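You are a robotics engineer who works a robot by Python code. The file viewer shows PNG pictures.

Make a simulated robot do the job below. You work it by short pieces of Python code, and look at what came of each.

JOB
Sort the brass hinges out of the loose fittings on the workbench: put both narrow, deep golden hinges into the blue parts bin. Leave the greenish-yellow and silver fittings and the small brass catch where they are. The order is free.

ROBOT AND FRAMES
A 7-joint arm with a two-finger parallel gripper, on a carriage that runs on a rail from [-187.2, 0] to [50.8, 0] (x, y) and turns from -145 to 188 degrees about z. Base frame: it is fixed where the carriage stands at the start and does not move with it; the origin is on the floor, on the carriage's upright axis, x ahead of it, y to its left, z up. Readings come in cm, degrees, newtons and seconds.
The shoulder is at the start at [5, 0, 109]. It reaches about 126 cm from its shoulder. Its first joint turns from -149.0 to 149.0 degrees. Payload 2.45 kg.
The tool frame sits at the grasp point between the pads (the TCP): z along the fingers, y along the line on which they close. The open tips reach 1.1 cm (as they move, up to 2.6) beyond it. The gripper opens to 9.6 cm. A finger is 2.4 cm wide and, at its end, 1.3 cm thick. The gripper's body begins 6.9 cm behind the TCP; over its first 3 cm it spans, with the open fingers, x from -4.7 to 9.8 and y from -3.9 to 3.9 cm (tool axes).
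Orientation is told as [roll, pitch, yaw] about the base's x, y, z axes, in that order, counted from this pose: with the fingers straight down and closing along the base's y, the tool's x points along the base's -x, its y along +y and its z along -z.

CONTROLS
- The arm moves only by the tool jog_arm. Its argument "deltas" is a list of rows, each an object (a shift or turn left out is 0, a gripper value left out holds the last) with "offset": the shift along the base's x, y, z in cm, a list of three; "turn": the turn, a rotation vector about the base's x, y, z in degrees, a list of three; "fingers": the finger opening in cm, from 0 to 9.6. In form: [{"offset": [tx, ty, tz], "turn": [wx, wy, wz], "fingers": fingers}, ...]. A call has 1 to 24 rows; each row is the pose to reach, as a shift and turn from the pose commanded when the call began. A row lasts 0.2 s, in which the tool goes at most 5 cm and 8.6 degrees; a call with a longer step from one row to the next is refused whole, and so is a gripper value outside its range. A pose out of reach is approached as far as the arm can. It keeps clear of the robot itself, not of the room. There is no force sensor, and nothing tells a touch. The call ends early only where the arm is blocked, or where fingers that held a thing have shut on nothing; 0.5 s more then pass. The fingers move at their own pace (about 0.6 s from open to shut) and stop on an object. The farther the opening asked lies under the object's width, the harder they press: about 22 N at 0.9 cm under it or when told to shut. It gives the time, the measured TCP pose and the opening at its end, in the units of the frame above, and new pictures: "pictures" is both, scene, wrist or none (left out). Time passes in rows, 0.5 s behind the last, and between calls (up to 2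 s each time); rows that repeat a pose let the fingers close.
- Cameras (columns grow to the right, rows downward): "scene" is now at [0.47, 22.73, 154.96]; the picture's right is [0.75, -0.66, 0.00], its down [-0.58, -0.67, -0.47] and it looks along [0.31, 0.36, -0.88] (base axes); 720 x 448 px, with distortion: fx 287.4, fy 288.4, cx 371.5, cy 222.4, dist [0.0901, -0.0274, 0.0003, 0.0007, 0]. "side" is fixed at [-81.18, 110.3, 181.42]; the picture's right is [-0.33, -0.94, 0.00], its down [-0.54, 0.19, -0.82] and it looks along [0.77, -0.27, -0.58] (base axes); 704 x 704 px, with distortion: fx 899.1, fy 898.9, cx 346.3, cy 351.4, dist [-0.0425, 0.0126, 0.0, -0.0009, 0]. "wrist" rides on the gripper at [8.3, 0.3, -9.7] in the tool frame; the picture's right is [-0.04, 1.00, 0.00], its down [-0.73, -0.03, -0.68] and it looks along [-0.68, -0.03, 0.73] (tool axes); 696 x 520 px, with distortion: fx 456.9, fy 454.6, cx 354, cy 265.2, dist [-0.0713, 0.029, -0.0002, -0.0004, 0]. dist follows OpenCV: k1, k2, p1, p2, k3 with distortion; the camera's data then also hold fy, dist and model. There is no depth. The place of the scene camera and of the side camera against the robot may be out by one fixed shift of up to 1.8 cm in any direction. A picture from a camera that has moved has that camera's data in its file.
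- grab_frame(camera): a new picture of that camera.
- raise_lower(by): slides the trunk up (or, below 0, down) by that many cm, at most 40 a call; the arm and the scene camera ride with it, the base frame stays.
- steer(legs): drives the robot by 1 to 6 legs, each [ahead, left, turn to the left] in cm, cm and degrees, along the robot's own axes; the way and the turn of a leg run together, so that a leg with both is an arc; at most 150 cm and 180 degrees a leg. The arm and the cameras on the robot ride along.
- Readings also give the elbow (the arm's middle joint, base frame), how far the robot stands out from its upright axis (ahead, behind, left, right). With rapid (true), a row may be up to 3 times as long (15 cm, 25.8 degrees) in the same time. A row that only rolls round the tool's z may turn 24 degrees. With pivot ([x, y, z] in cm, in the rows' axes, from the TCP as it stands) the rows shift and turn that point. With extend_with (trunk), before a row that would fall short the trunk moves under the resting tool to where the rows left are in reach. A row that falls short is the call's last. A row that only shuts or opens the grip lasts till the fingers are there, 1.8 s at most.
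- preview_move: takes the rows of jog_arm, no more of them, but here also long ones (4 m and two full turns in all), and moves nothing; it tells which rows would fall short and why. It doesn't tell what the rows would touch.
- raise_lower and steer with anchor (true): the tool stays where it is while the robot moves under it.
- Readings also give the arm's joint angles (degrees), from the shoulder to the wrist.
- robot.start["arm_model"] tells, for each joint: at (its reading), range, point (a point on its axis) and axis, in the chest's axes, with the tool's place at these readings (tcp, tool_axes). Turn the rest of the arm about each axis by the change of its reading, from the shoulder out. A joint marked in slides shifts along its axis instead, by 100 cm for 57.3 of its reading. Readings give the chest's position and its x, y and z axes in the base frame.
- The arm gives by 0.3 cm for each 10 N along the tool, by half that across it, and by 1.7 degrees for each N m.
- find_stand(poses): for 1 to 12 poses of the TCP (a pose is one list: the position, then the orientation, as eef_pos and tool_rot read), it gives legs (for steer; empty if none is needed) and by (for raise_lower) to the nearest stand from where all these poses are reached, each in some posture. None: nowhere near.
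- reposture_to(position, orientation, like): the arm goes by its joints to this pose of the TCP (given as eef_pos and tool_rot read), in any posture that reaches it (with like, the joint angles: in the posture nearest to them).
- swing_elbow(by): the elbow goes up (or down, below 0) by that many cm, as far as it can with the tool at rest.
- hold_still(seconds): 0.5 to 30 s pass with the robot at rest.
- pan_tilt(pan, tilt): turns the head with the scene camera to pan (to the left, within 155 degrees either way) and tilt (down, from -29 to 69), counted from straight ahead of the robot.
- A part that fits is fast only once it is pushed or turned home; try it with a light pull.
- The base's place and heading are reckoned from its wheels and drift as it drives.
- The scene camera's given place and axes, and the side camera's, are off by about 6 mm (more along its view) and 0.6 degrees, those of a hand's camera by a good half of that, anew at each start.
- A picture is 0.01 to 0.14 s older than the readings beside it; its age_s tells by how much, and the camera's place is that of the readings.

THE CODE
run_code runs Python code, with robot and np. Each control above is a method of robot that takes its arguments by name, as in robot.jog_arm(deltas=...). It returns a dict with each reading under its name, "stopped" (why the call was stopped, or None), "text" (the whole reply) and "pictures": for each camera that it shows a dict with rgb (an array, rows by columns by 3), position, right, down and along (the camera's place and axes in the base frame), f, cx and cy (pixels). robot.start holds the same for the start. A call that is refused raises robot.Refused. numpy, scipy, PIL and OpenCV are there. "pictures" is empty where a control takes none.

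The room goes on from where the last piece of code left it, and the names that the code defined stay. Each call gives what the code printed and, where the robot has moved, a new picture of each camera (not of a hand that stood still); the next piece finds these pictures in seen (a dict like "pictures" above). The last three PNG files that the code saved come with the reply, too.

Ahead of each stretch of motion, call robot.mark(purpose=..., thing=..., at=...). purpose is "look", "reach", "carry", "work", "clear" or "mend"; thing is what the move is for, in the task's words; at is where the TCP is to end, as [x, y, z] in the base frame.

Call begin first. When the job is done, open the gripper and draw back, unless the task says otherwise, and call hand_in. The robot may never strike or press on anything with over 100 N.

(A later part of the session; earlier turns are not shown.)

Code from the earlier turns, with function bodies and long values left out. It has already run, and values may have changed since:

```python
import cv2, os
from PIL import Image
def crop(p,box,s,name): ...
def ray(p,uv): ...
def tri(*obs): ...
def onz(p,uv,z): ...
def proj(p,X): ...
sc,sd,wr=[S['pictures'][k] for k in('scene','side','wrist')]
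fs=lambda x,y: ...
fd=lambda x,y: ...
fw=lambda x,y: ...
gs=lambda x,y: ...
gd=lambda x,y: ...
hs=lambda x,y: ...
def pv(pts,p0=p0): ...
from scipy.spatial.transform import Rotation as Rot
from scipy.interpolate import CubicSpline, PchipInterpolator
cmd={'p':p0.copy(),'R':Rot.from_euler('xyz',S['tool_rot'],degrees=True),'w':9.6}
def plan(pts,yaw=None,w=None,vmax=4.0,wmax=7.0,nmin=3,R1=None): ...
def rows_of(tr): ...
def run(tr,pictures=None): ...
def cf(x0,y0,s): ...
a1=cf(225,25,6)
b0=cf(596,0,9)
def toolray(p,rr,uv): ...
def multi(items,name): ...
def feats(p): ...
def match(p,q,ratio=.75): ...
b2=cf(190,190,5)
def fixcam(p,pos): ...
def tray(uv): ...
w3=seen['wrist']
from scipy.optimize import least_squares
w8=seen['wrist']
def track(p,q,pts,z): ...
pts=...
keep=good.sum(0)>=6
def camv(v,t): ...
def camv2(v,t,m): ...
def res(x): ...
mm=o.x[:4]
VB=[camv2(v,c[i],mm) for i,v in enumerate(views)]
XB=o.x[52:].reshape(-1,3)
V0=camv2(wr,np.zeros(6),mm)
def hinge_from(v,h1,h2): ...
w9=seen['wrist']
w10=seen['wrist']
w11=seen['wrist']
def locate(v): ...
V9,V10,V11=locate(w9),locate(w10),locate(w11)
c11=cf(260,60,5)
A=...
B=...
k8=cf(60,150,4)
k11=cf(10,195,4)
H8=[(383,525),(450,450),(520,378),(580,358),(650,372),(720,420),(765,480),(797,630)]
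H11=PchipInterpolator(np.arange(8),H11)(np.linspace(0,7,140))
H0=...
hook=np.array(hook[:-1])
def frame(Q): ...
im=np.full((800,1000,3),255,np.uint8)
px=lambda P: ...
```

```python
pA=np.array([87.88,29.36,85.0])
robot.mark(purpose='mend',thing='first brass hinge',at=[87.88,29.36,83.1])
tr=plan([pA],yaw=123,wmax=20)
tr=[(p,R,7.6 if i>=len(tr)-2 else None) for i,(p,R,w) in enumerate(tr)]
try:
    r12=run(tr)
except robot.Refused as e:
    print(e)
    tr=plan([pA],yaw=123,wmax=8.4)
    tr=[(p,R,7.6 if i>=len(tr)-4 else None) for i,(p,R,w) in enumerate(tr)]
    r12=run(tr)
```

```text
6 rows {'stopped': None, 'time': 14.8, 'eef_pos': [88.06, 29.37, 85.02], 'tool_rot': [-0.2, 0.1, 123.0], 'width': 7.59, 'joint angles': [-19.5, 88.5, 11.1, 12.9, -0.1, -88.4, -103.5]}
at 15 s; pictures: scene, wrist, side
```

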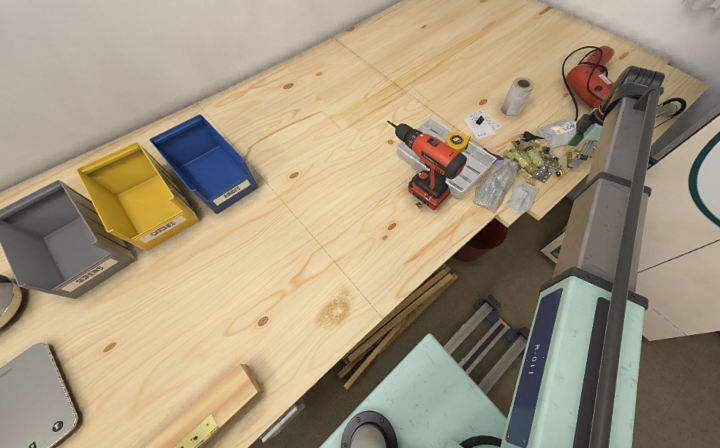

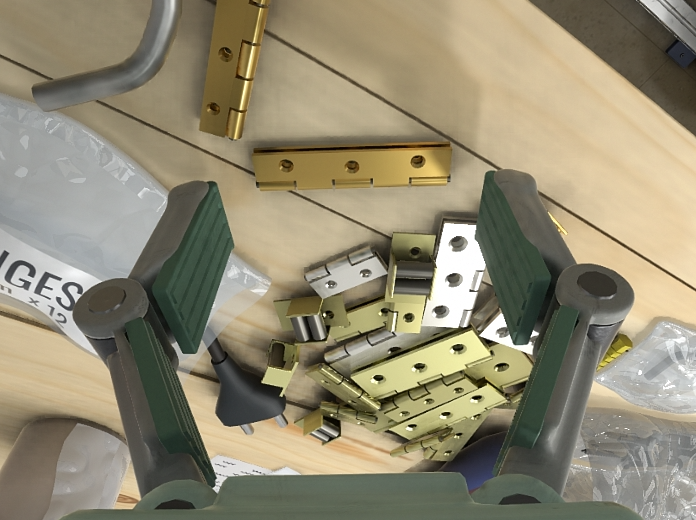

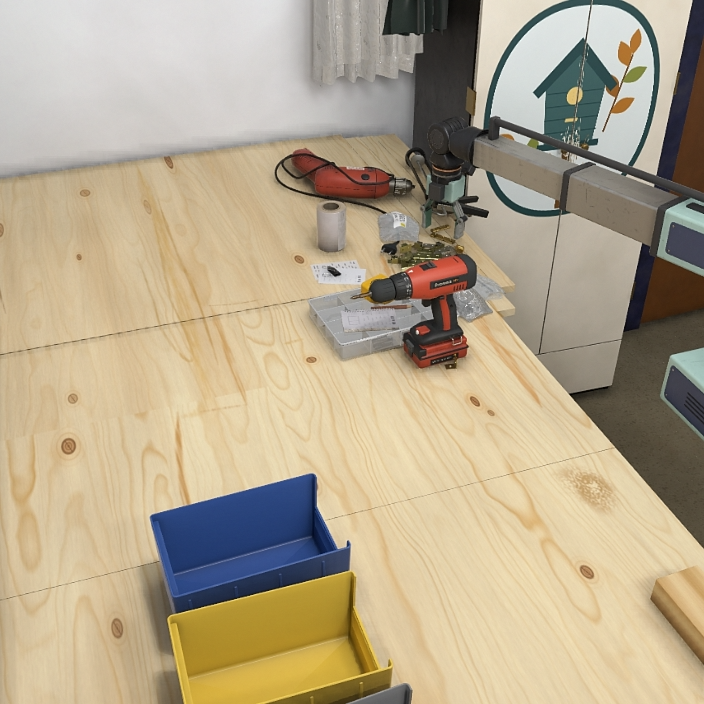

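```python
w12=seen['wrist']
def foot(v,yaw,w,name,z=81.6,box=(160,90,560,300),s=3,shift=(0,0,0)):
    V=camv2(v,np.zeros(6),mm);a=np.radians(yaw);ex=np.array([np.cos(a),np.sin(a),0]);ey=np.array([-np.sin(a),np.cos(a),0])
    C=V['position']+7.92*ex-.39*ey+np.array(shift);C[2]=z
    im=Image.fromarray(np.asarray(v['rgb']).astype(np.uint8)).crop(box);im=np.array(im.resize((im.width*s,im.height*s),Image.BICUBIC))
    for sg in(-1,1):
        P=np.array([C+sg*ey*(w/2+p)+ex*q for p,q in((0,-1.2),(1.3,-1.2),(1.3,1.2),(0,1.2))])
        cv2.polylines(im,[np.int32((proj(V,P)-box[:2]+.5)*s)],True,(255,0,0),1)
    Image.fromarray(im).save(name)
    return lambda uv,zz:np.round([(onz(V,uv,zz)-C)@ex,(onz(V,uv,zz)-C)@ey],2)
rel=foot(w12,123,7.6,'a.png');print(w12['position'])
print([rel(u,z) for u,z in[((254,154),81.87),((452,148),81.87),((256,186),81.63),((450,180),81.63),((234,140),81.6),((200,131),81.8)]])
```

```text
[92.2  22.24 94.69]
[array([-1.05, -3.04]), array([-1.02,  3.14]), array([ 0.28, -3.25]), array([0.29, 3.24]), array([-1.42, -3.65]), array([-1.86, -4.57])]
at 15 s; pictures: a.png
```

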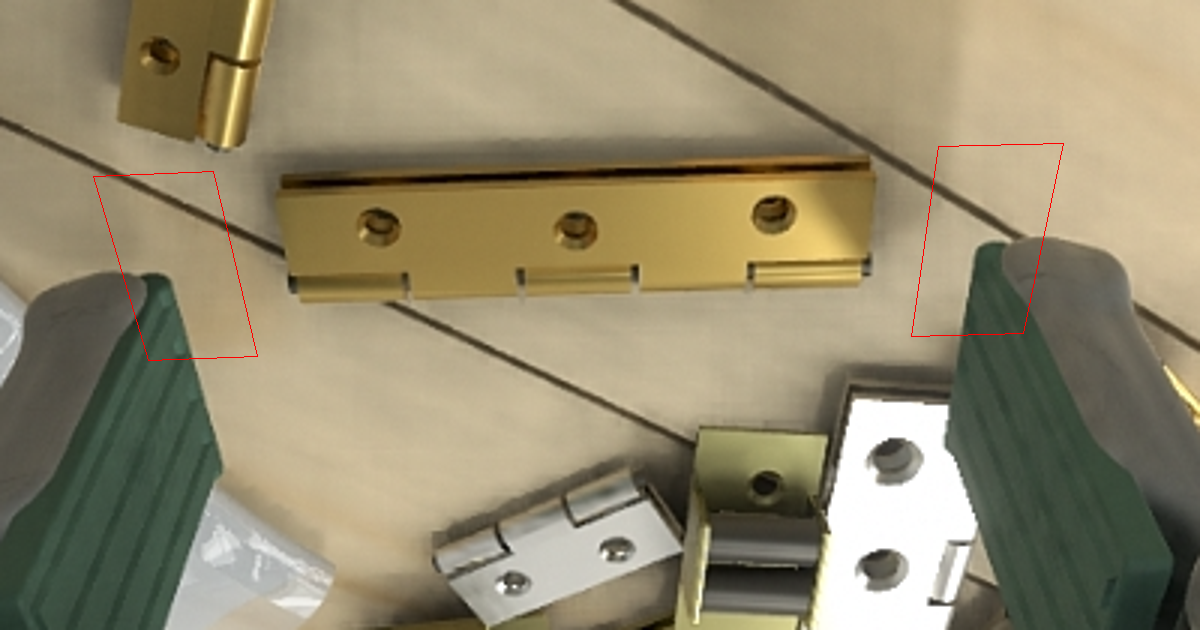

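```python
R1=cmd['R']
r13=run([(np.r_[pA[:2],z],R1,w) for z,w in((84.3,None),(83.5,None),(83.1,None),(83.1,None),(83.1,5.6))])
```

```text
5 rows {'stopped': None, 'time': 16.9, 'eef_pos': [87.96, 29.43, 83.25], 'tool_rot': [0.1, 0.1, 122.9], 'width': 6.31, 'joint angles': [-19.6, 87.3, 11.2, 13.0, -0.1, -87.4, -103.3]}
at 17 s; pictures: scene, wrist, side
```

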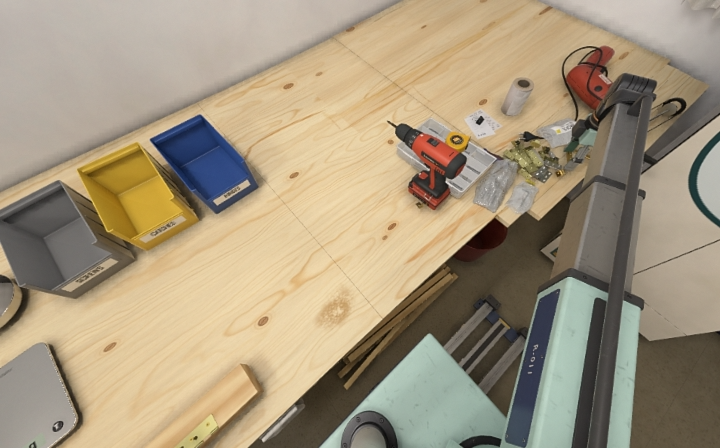

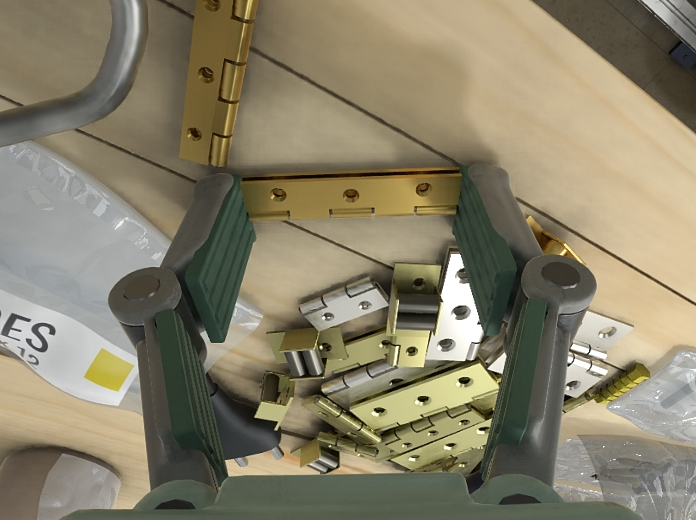

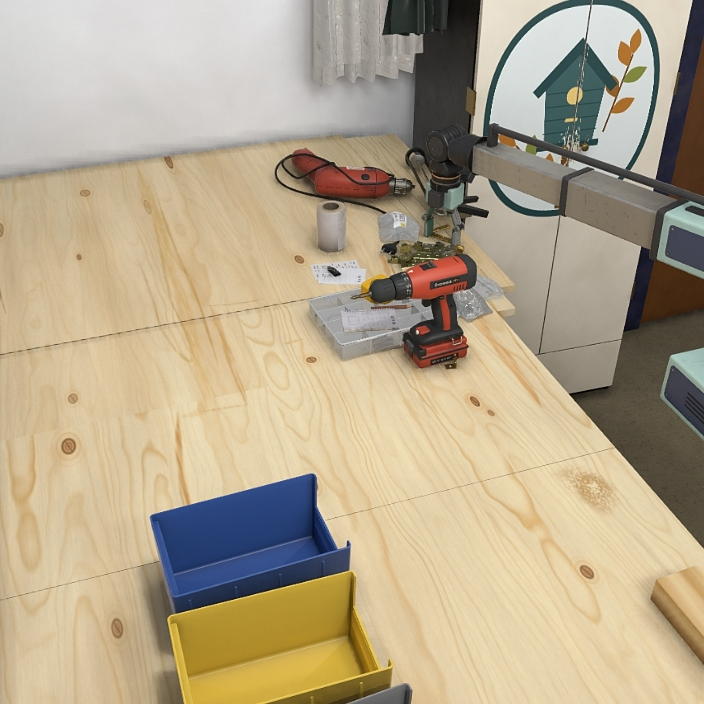

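```python
w13=seen['wrist']
robot.mark(purpose='carry',thing='first brass hinge to the blue parts bin',at=[1.5,96,84.5])
r14=run([(np.r_[pA[:2],z],R1,None) for z in(83.5,84.2,85.4,87,88.3)])
```

```text
5 rows {'stopped': None, 'time': 18.4, 'eef_pos': [87.94, 29.26, 88.35], 'tool_rot': [0.0, 0.1, 122.9], 'width': 6.31, 'joint angles': [-19.5, 90.7, 11.2, 12.9, -0.1, -90.7, -103.4]}
at 18 s; pictures: scene, wrist, side
```

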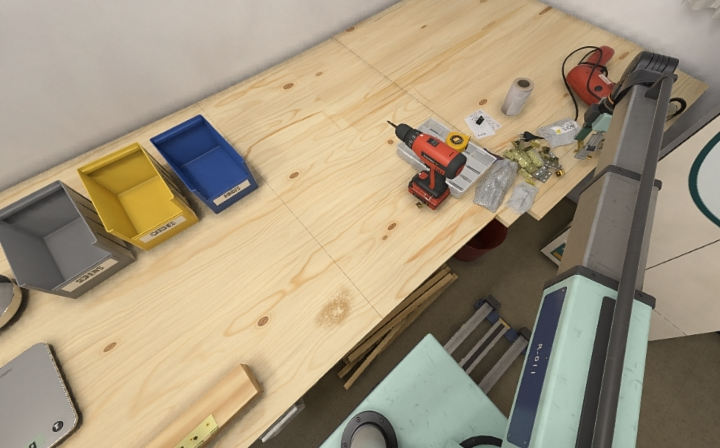

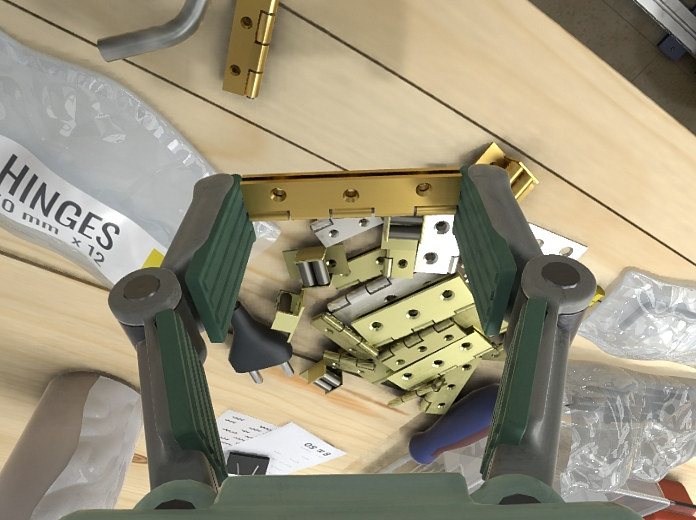

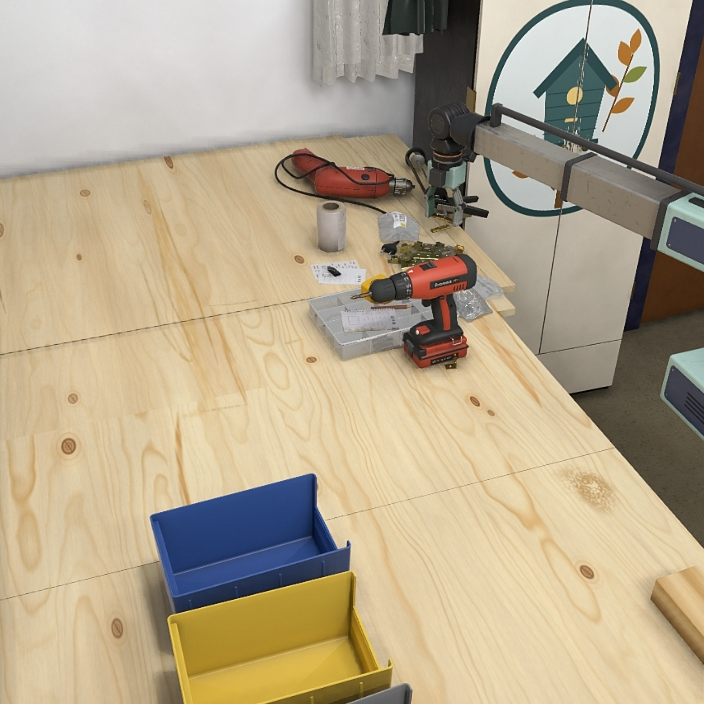

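```python
w14=seen['wrist']
def run(tr,pictures=None,**kw0):
    for i in range(0,len(tr),24):
        ch=tr[i:i+24];kw=dict(kw0)
        if pictures and i+24>=len(tr):kw['pictures']=pictures
        r=robot.jog_arm(deltas=rows_of(ch),**kw)
        cmd['p']=np.array(ch[-1][0]);cmd['R']=ch[-1][1]
        print(len(ch),'rows',{k:r.get(k) for k in('stopped','time','eef_pos','tool_rot','width','joint angles')})
        if r['stopped']:
            cmd['p']=np.array(r['eef_pos']);cmd['R']=Rot.from_euler('xyz',r['tool_rot'],degrees=True)
            print(r['text']);raise RuntimeError('stopped')
    return r
pol=lambda rr,a,z:[5+rr*np.cos(np.radians(a)),rr*np.sin(np.radians(a)),z]
arc=[pol(88,23,96),pol(88,33,103.5),pol(89,48,106.5),pol(90,63,106.5),pol(92,78,104.5)]
tr=plan(arc+[[1.5,95.5,99.5]],yaw=91,vmax=7.1)
print(len(tr),robot.preview_move(deltas=rows_of(tr[:24]))['text'])
assert len(tr)<=24
r15=run(tr,rapid=True)
```

```text
23 every row is in reach
23 rows {'stopped': None, 'time': 23.4, 'eef_pos': [1.43, 95.74, 99.48], 'tool_rot': [0.3, -0.1, 91.2], 'width': 6.31, 'joint angles': [-92.0, 97.2, 13.8, 15.1, 0.3, -97.2, 0.9]}
at 23 s; pictures: scene, wrist, side
```

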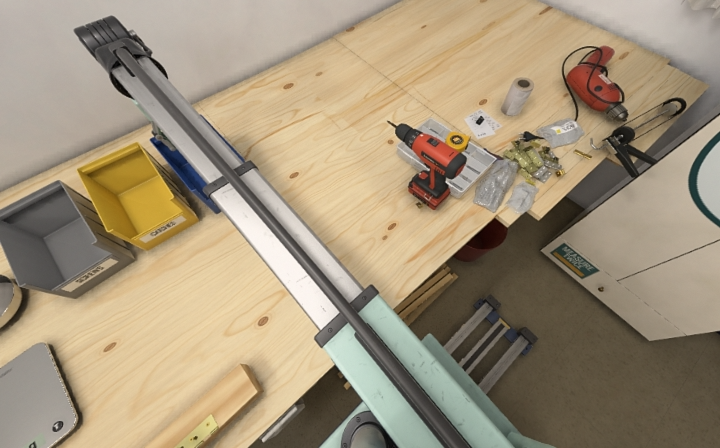

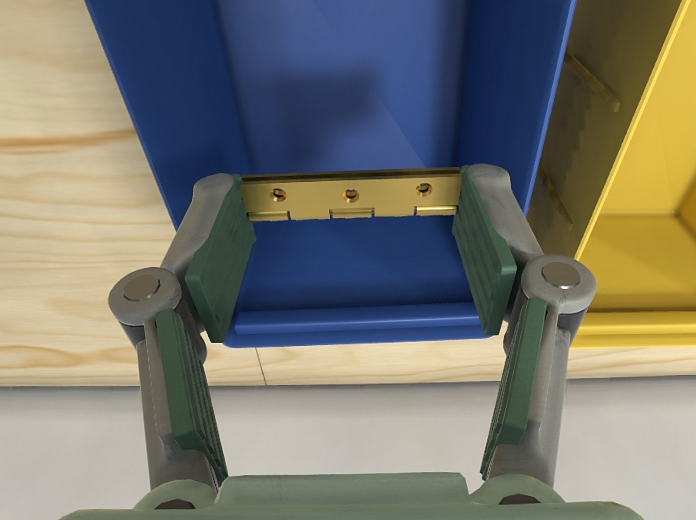

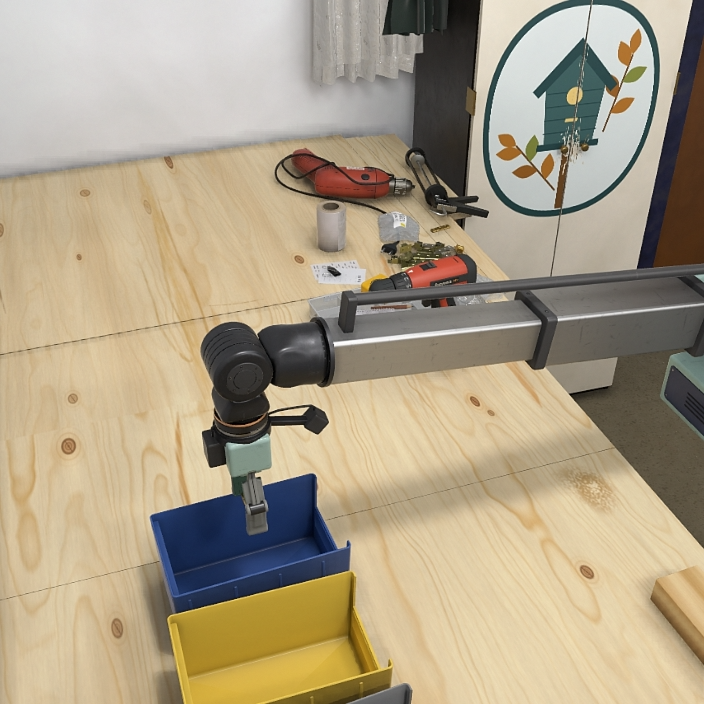

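```python
w15=seen['wrist'];print(w15['position'])
rel=foot(w15,91.2,6.3,'a.png',z=81.8,box=(60,0,620,380),s=2)
for z in(93.3,94.0):print(z,[rel(u,z) for u in[(86,0),(176,228),(223,346),(576,0),(528,215),(492,337),(360,308)]])
print([rel(u,81.8) for u in[(217,0),(248,170),(467,0),(457,165)]])
# outer width of the knuckles
V=camv2(wr,np.zeros(6),mm)
for uv in[(108,297),(596,285)]:
    d=ray(V,uv)[1];print(d/d[0]*6.6)
crop(seen['side'],(130,380,380,630),4,'b.png')
```

```text
[  1.37  87.24 109.15]
93.3 [array([-5.07, -8.09]), array([ 4.07, -7.93]), array([12.6 , -7.85]), array([-4.4 ,  7.28]), array([4.01, 7.5 ]), array([12.46,  7.32]), array([9.69, 0.03])]
94.0 [array([-5.19, -7.72]), array([ 3.54, -7.56]), array([11.7 , -7.49]), array([-4.56,  6.97]), array([3.48, 7.18]), array([11.56,  7.01]), array([8.91, 0.05])]
[array([-2.57, -7.12]), array([ 8.01, -7.45]), array([-2.  ,  6.33]), array([8.22, 6.84])]
[ 6.6        -5.40096002 -6.43688355]
[ 6.6         4.63038513 -6.39794787]
at 23 s; pictures: a.png, b.png
```

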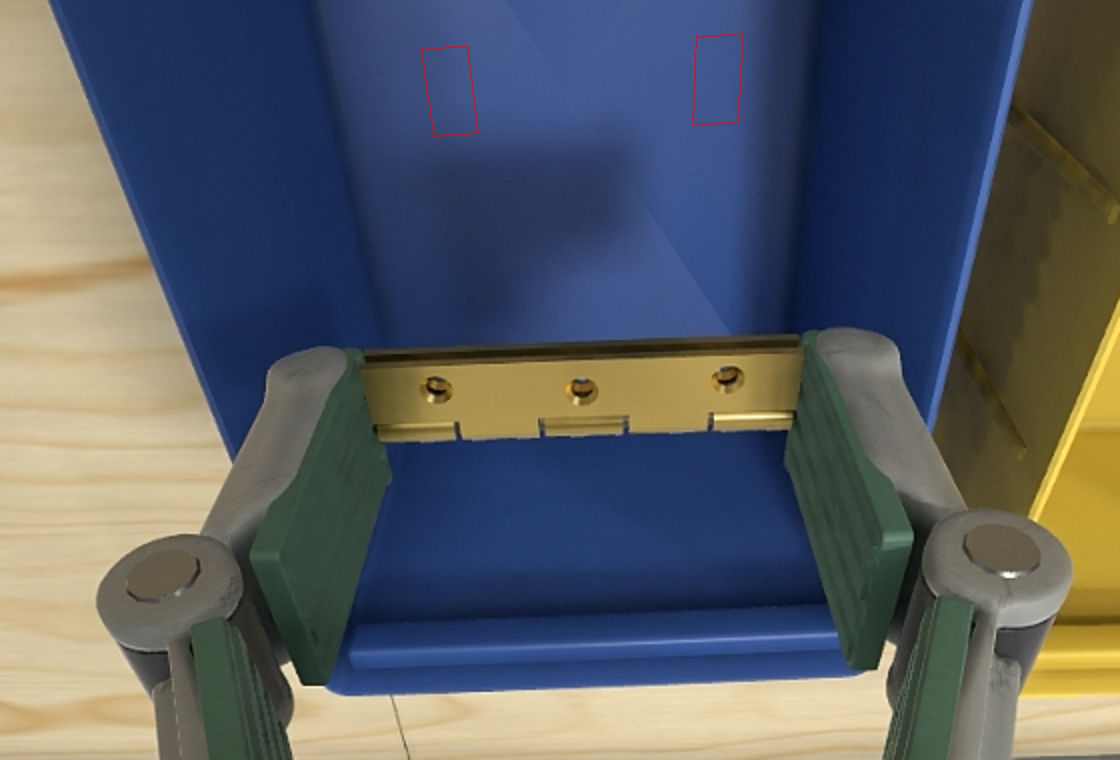

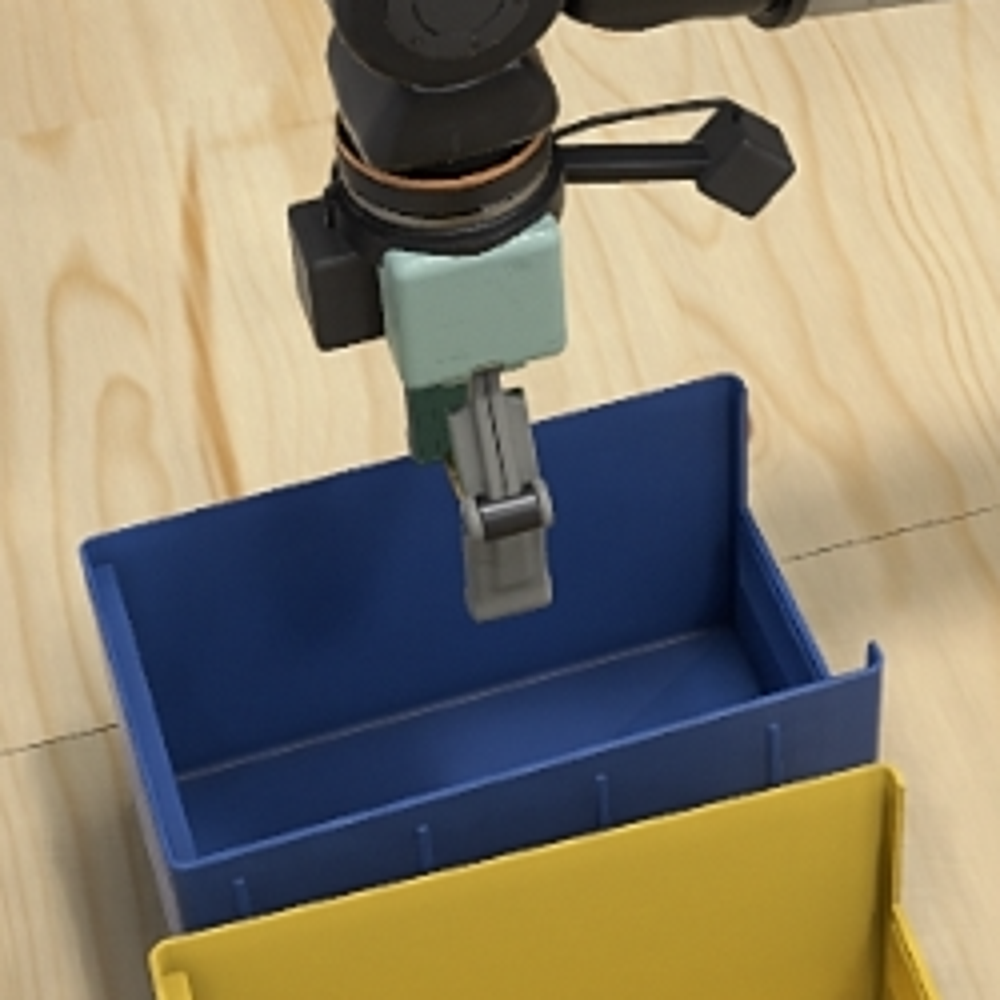

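```python
robot.mark(purpose='carry',thing='first brass hinge to the blue parts bin',at=[1.7,97,83.7])
r16=run(plan([[1.7,96.7,93],[1.7,97,83.7]],yaw=91.7,vmax=3.0))
```

```text
8 rows {'stopped': None, 'time': 25.4, 'eef_pos': [1.84, 97.3, 83.77], 'tool_rot': [0.4, -0.1, 91.6], 'width': 6.31, 'joint angles': [-91.8, 87.9, 14.1, 15.3, 0.3, -87.9, 0.1]}
at 25 s; pictures: scene, wrist, side
```

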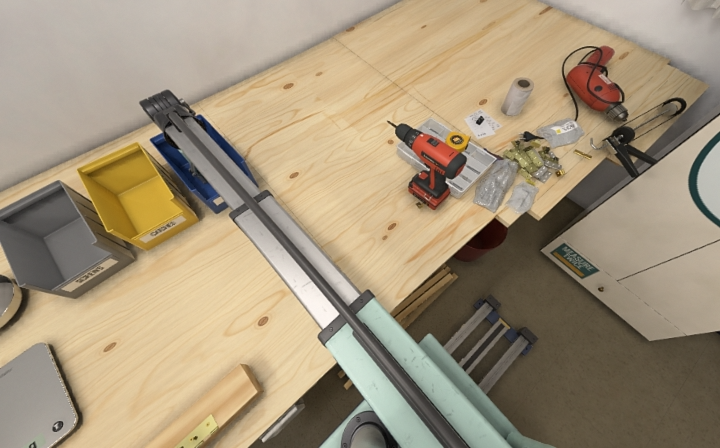

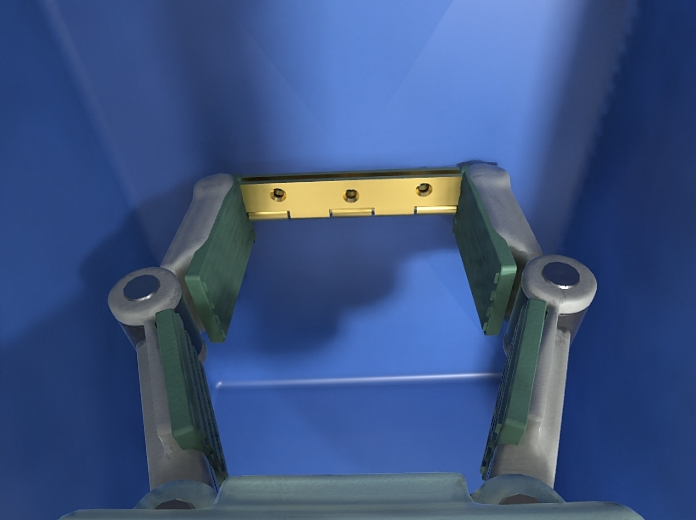

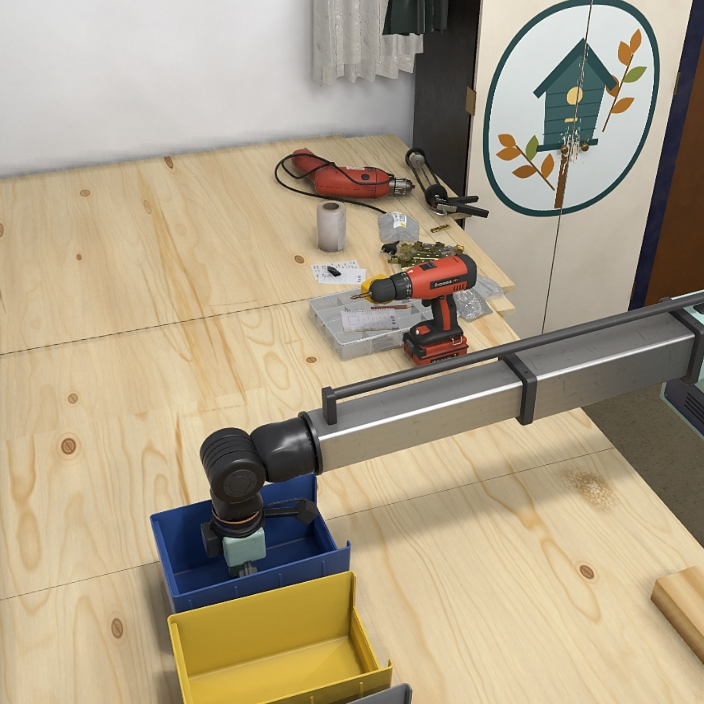

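```python
robot.mark(purpose='clear',thing='first brass hinge',at=[1.7,96.5,99])
tr=[(cmd['p'].copy(),cmd['R'],7.2)]+plan([[1.7,96.5,99]],vmax=4.5)
r17=run(tr)
def true_cam(v,yaw):
    V=camv2(v,np.zeros(6),mm);a=np.radians(yaw)
    V['position']=V['position']+.38*np.array([np.cos(a),np.sin(a),0])+.09*np.array([-np.sin(a),np.cos(a),0]);return V
T12,T13,T14=[true_cam(v,123) for v in(w12,w13,w14)]
print('B corner',onz(T12,(200,130.5),81.8),onz(T13,(180,158),81.8),onz(T14,(223,90),81.8),B[3]+[.254,.296,0])
T8=dict(VB[7]);T8['position']=VB[7]['position']+[.254,.296,0]
H13=PchipInterpolator(np.arange(6),np.array([(131,0),(128,40),(118,75),(100,102),(65,116),(0,127)],float))(np.linspace(0,5,120))
for u in H8[3:7]:print(min((tri((T8,k8(*u)),(T13,v)) for v in H13),key=lambda t:t[1][0]))
print(tri((T8,k8(797,636)),(T12,(36,98)),(T14,(101,50))))
```

```text
6 rows {'stopped': None, 'time': 27.5, 'eef_pos': [1.67, 96.51, 99.12], 'tool_rot': [0.4, -0.1, 91.6], 'width': 7.17, 'joint angles': [-91.9, 97.0, 14.1, 15.3, 0.3, -96.9, 0.2]}
B corner [92.79 30.27 81.8 ] [92.66 30.19 81.8 ] [92.72 30.26 81.8 ] [92.764 30.186 81.8  ]
(array([93.94, 25.78, 84.72]), [0.0, 0.0])
(array([93.91, 26.46, 84.5 ]), [0.0, 0.0])
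(array([93.9 , 27.27, 84.72]), [0.0, 0.0])
(array([94.25, 27.96, 84.89]), [0.0, 0.0])
(array([95.81, 29.17, 85.31]), [0.03, 0.06, 0.04])
at 28 s; pictures: scene, wrist, side
```

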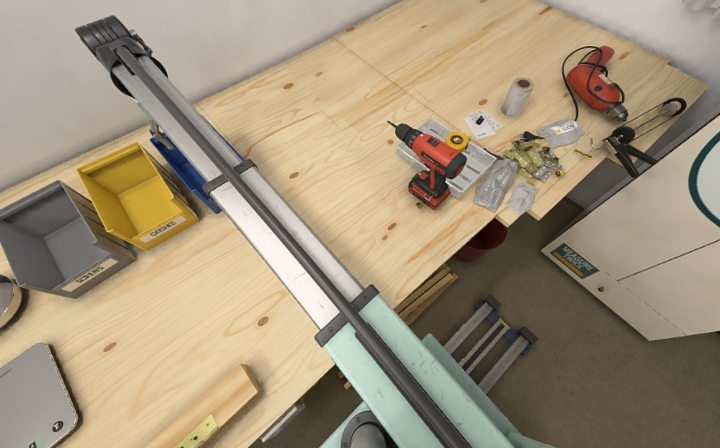

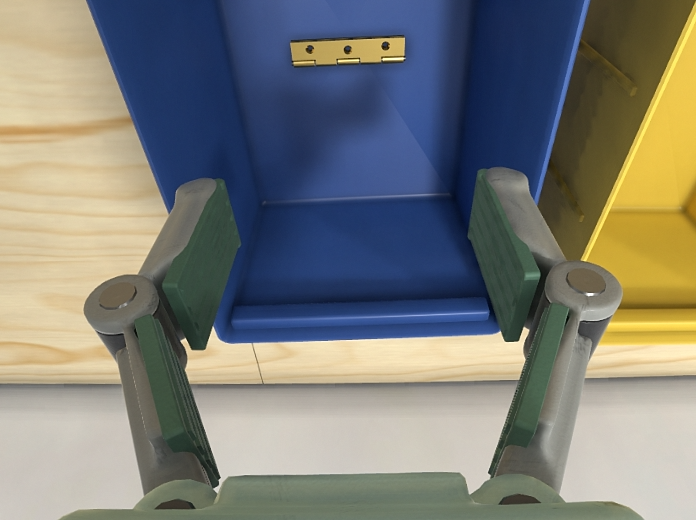

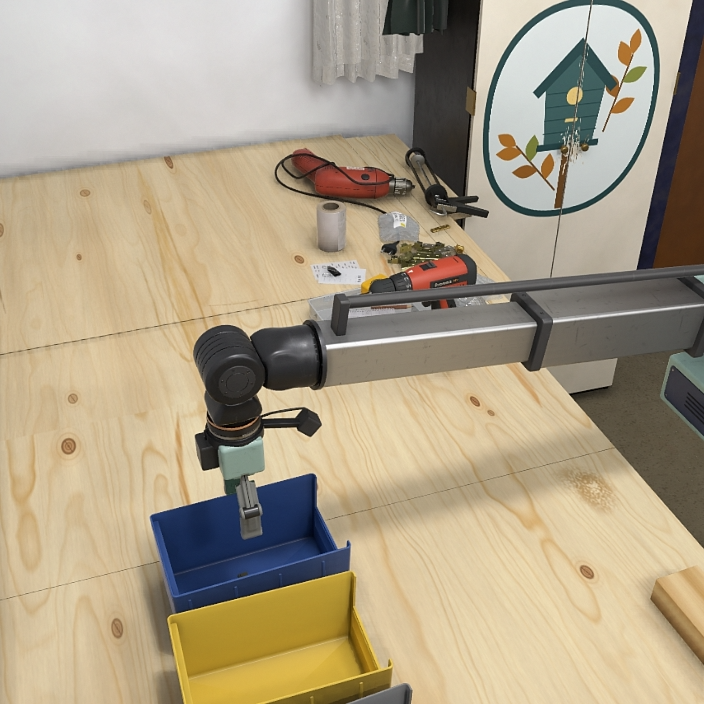

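```python
pB=np.array([91.8,27.42,83.33])
robot.mark(purpose='reach',thing='second brass hinge',at=pB.tolist())
tr=plan([pol(93,78,105),pol(91,63,107),pol(90,48,107),pol(90,32,104),pol(90,21,96),[91.1,27.28,87.5]],yaw=11.7,w=6.1,vmax=7.5)
print(len(tr),robot.preview_move(deltas=rows_of(tr[:24]))['text'])
assert len(tr)<=24
r18=run(tr,rapid=True)
```

```text
23 every row is in reach
23 rows {'stopped': None, 'time': 32.6, 'eef_pos': [91.18, 27.38, 87.48], 'tool_rot': [0.1, 0.0, 11.6], 'width': 6.04, 'joint angles': [-17.6, 90.1, 12.3, 13.1, 0.1, -90.2, 6.0]}
at 33 s; pictures: scene, wrist, side
```

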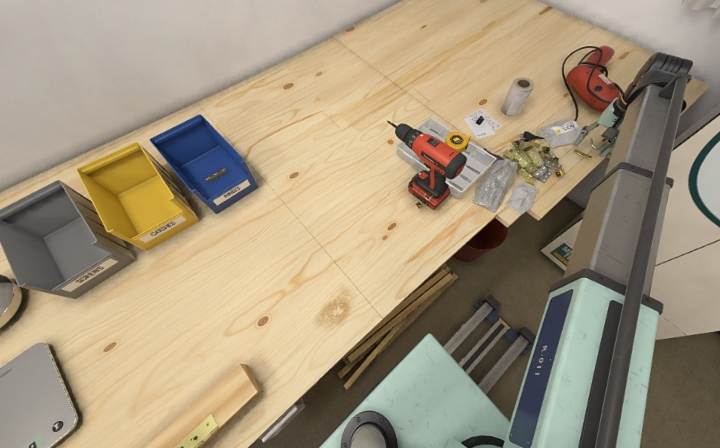

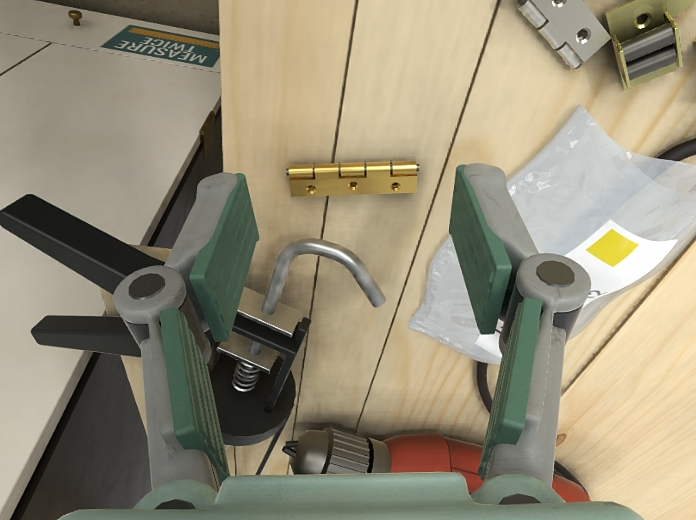

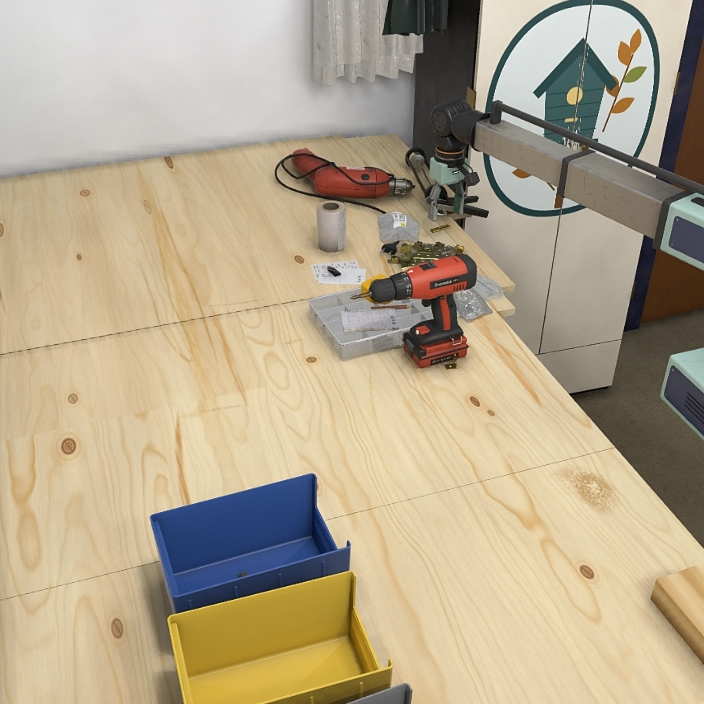

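```python
w18=seen['wrist'];print(w18['position'])
rel=foot(w18,11.65,6.04,'a.png',box=(200,110,500,340),s=4,shift=(.7,.14,0))
print([rel(u,z) for u,z in[((291.5,196),81.8),((416.5,192),81.8),((286,171),81.6),((419.5,167),81.6)]])
print('hook',[rel(u,84.55) for u in[(269,309),(277,280),(284,258),(295,248),(315,246),(340,254)]])
T18=true_cam(w18,11.65)
for u in[(284,258),(295,248),(315,246),(340,254)]:print(min((tri((T18,u),(T13,v)) for v in H13),key=lambda t:t[1][0]))
```

```text
[82.96 25.97 97.12]
[array([ 1.5, -2.5]), array([1.53, 2.49]), array([ 0.46, -2.6 ]), array([0.5 , 2.57])]
hook [array([ 5.15, -3.65]), array([ 3.51, -3.06]), array([ 2.38, -2.62]), array([ 1.92, -2.16]), array([ 1.87, -1.42]), array([ 2.28, -0.55])]
(array([93.65, 25.47, 85.73]), [0.0, 0.0])
(array([93.89, 25.77, 84.87]), [0.0, 0.0])
(array([93.86, 26.47, 84.66]), [0.0, 0.0])
(array([93.91, 27.38, 84.88]), [0.0, 0.0])
at 33 s; pictures: a.png
```

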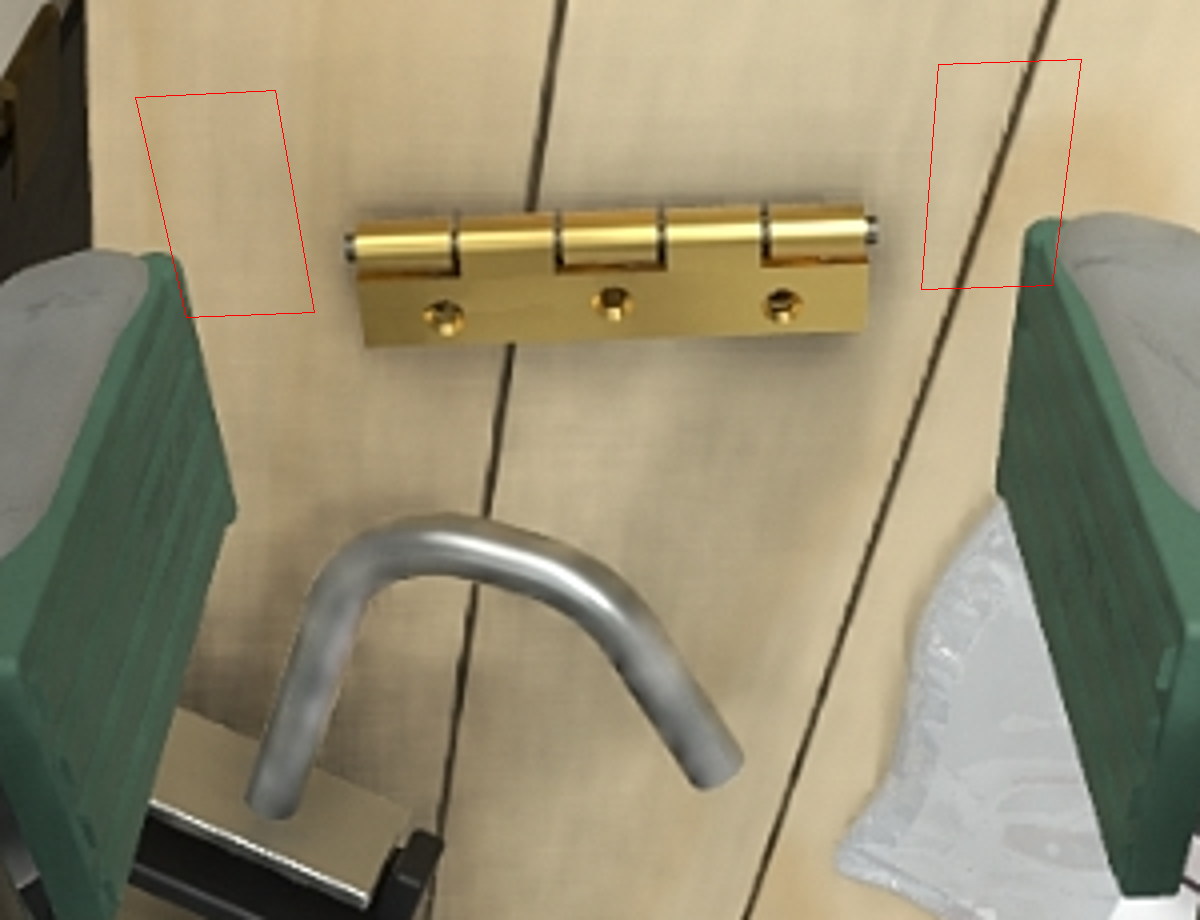

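```python
pB=np.array([91.93,27.45,83.33]);R1=cmd['R']
robot.mark(purpose='reach',thing='second brass hinge',at=pB.tolist())
r19=run(plan([pB],vmax=1.6)+[(pB,R1,None),(pB,R1,4.3)])
```

```text
6 rows {'stopped': None, 'time': 34.8, 'eef_pos': [91.92, 27.55, 83.44], 'tool_rot': [0.0, 0.0, 11.6], 'width': 5.03, 'joint angles': [-17.6, 87.6, 12.5, 13.4, 0.0, -87.6, 6.0]}
at 35 s; pictures: scene, wrist, side
```

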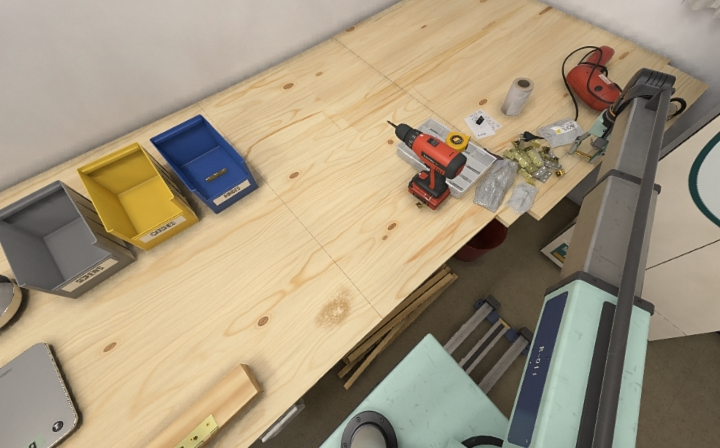

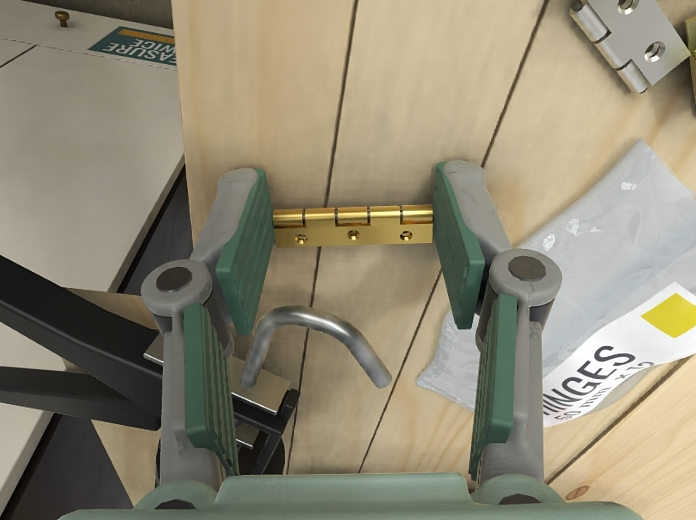

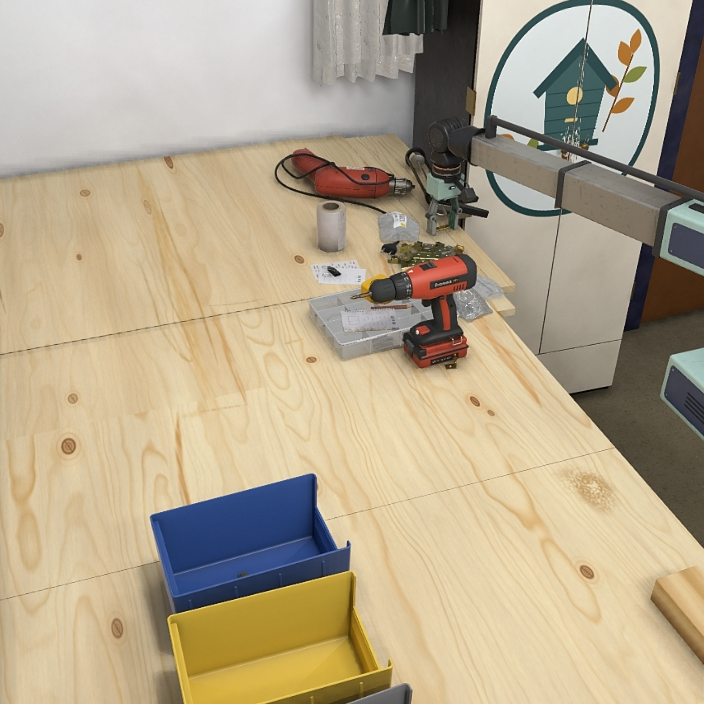

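```python
robot.mark(purpose='carry',thing='second brass hinge to the blue parts bin',at=[1.8,94,83.9])
ex=np.array([np.cos(np.radians(11.7)),np.sin(np.radians(11.7)),0])
r20=run([(np.r_[(pB-b*ex)[:2],z],R1,None) for z,b in((83.75,0),(84.5,.5),(85.6,1.3),(87.2,2.0),(88.7,2.4))])
```

```text
5 rows {'stopped': None, 'time': 36.3, 'eef_pos': [89.66, 27.09, 88.79], 'tool_rot': [0.1, 0.0, 11.6], 'width': 5.03, 'joint angles': [-17.8, 90.9, 11.9, 12.7, 0.1, -90.9, 6.1]}
at 36 s; pictures: scene, wrist, side
```

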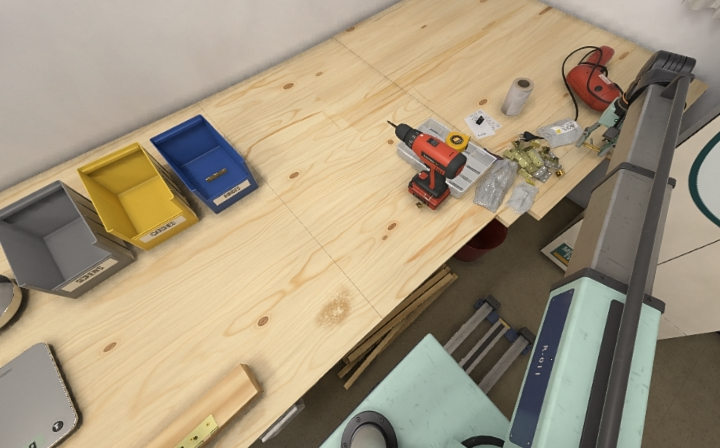

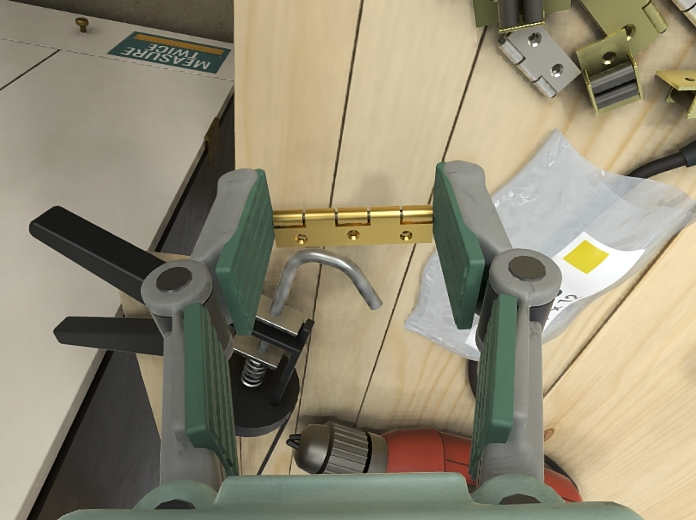

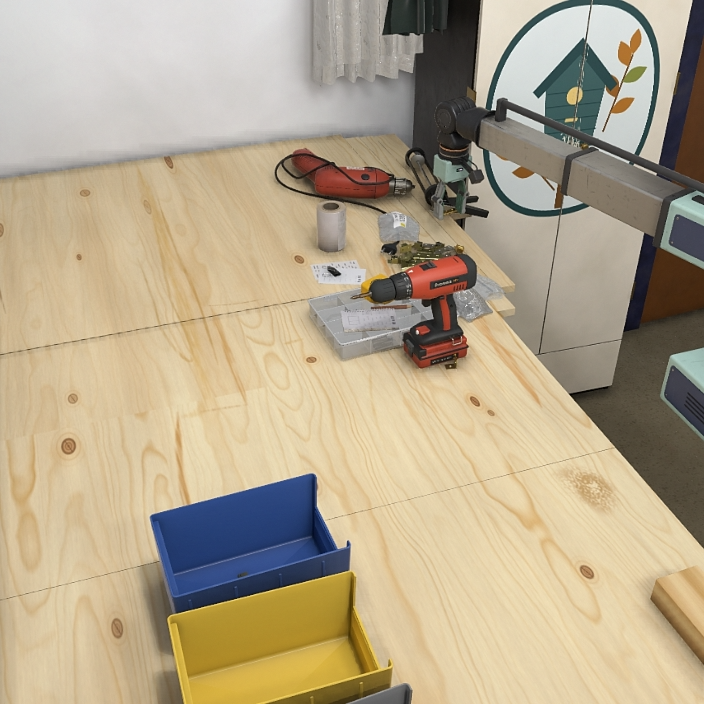

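```python
robot.mark(purpose='carry',thing='second brass hinge to the blue parts bin',at=[1.8,93.9,83.9])
tr=plan([pol(88.5,22,96)]+arc[1:]+[[1.8,93.9,99.0]],yaw=91.7,vmax=7.1)
assert len(tr)<=24
r21=run(tr,rapid=True)
assert abs(r21['width']-5.03)<.2 and np.linalg.norm(np.array(r21['eef_pos'])-cmd['p'])<.6
r22=run(plan([[1.8,93.9,83.9]],vmax=3.0))
```

```text
24 rows {'stopped': None, 'time': 41.5, 'eef_pos': [1.7, 93.7, 99.07], 'tool_rot': [0.0, -0.1, 91.8], 'width': 5.03, 'joint angles': [-92.0, 97.1, 13.6, 14.2, 0.0, -97.0, 0.1]}
7 rows {'stopped': None, 'time': 43.4, 'eef_pos': [1.92, 93.98, 83.86], 'tool_rot': [0.0, -0.1, 91.8], 'width': 5.03, 'joint angles': [-91.9, 87.9, 13.5, 14.1, 0.0, -87.8, 0.1]}
at 43 s; pictures: scene, wrist, side
```

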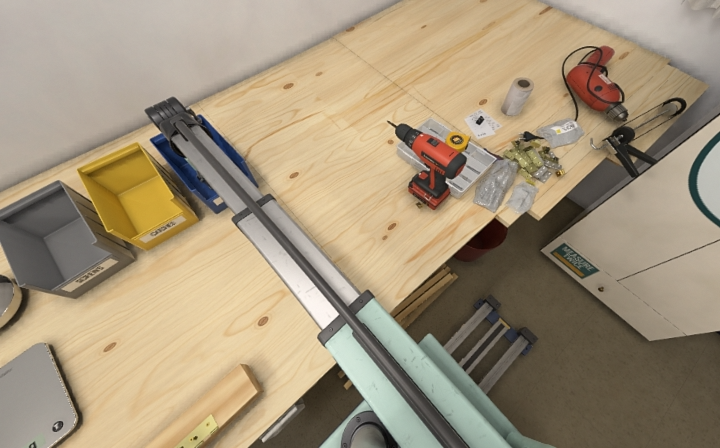

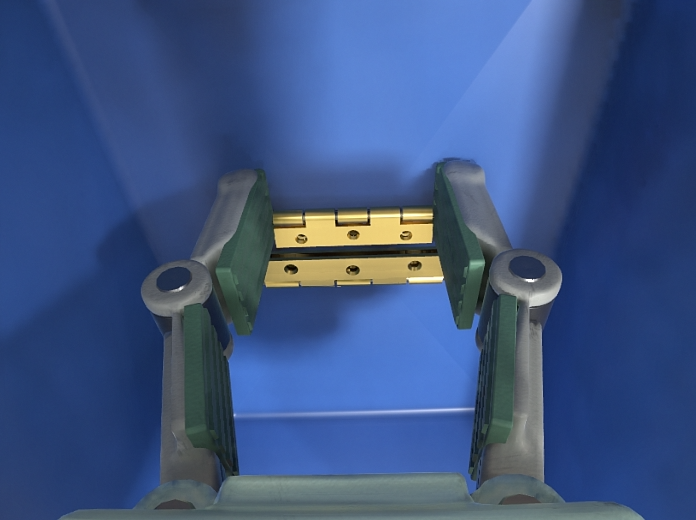

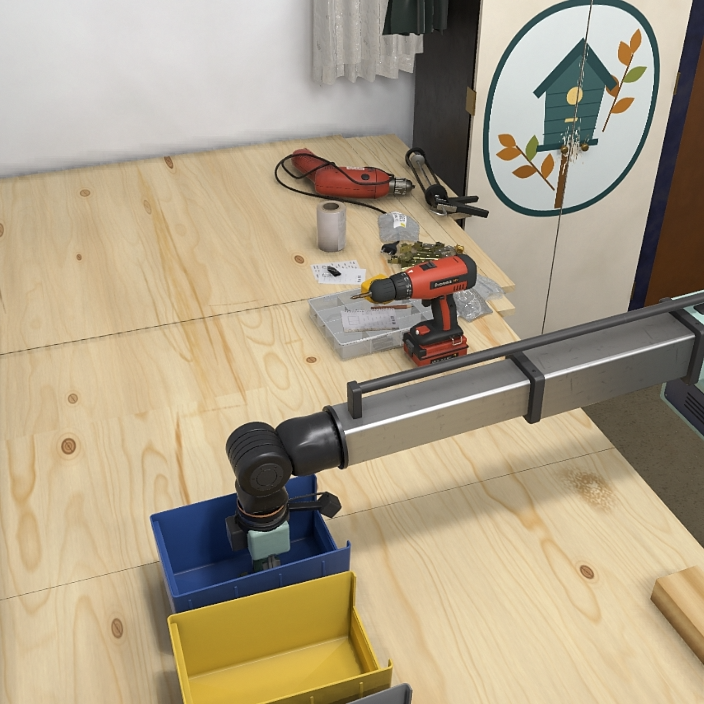

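```python
robot.mark(purpose='clear',thing='second brass hinge',at=[2,82,107])
tr=plan([[1.8,93.9,92],[1.8,93,99],[2,82,107]],vmax=4.5)
tr=[(cmd['p'].copy(),cmd['R'],6.1)]+[(p,R,9.6 if p[2]>102 else None) for p,R,w in tr]
r23=run(tr)
f1=robot.grab_frame(camera='scene')['pictures']['scene'];f2=robot.grab_frame(camera='side')['pictures']['side']
multi([(sc,(380,35,700,230),2),(f1,(380,35,700,230),2)],'a.png')
multi([(sc,(485,115,615,215),5),(f1,(485,115,615,215),5)],'b.png')
```

```text
10 rows {'stopped': None, 'time': 46.1, 'eef_pos': [1.96, 82.05, 106.97], 'tool_rot': [0.0, -0.3, 91.8], 'width': 9.57, 'joint angles': [-92.2, 103.5, 10.7, 11.2, 0.0, -103.2, 0.4]}
at 46 s; pictures: scene, wrist, side, a.png, b.png
```

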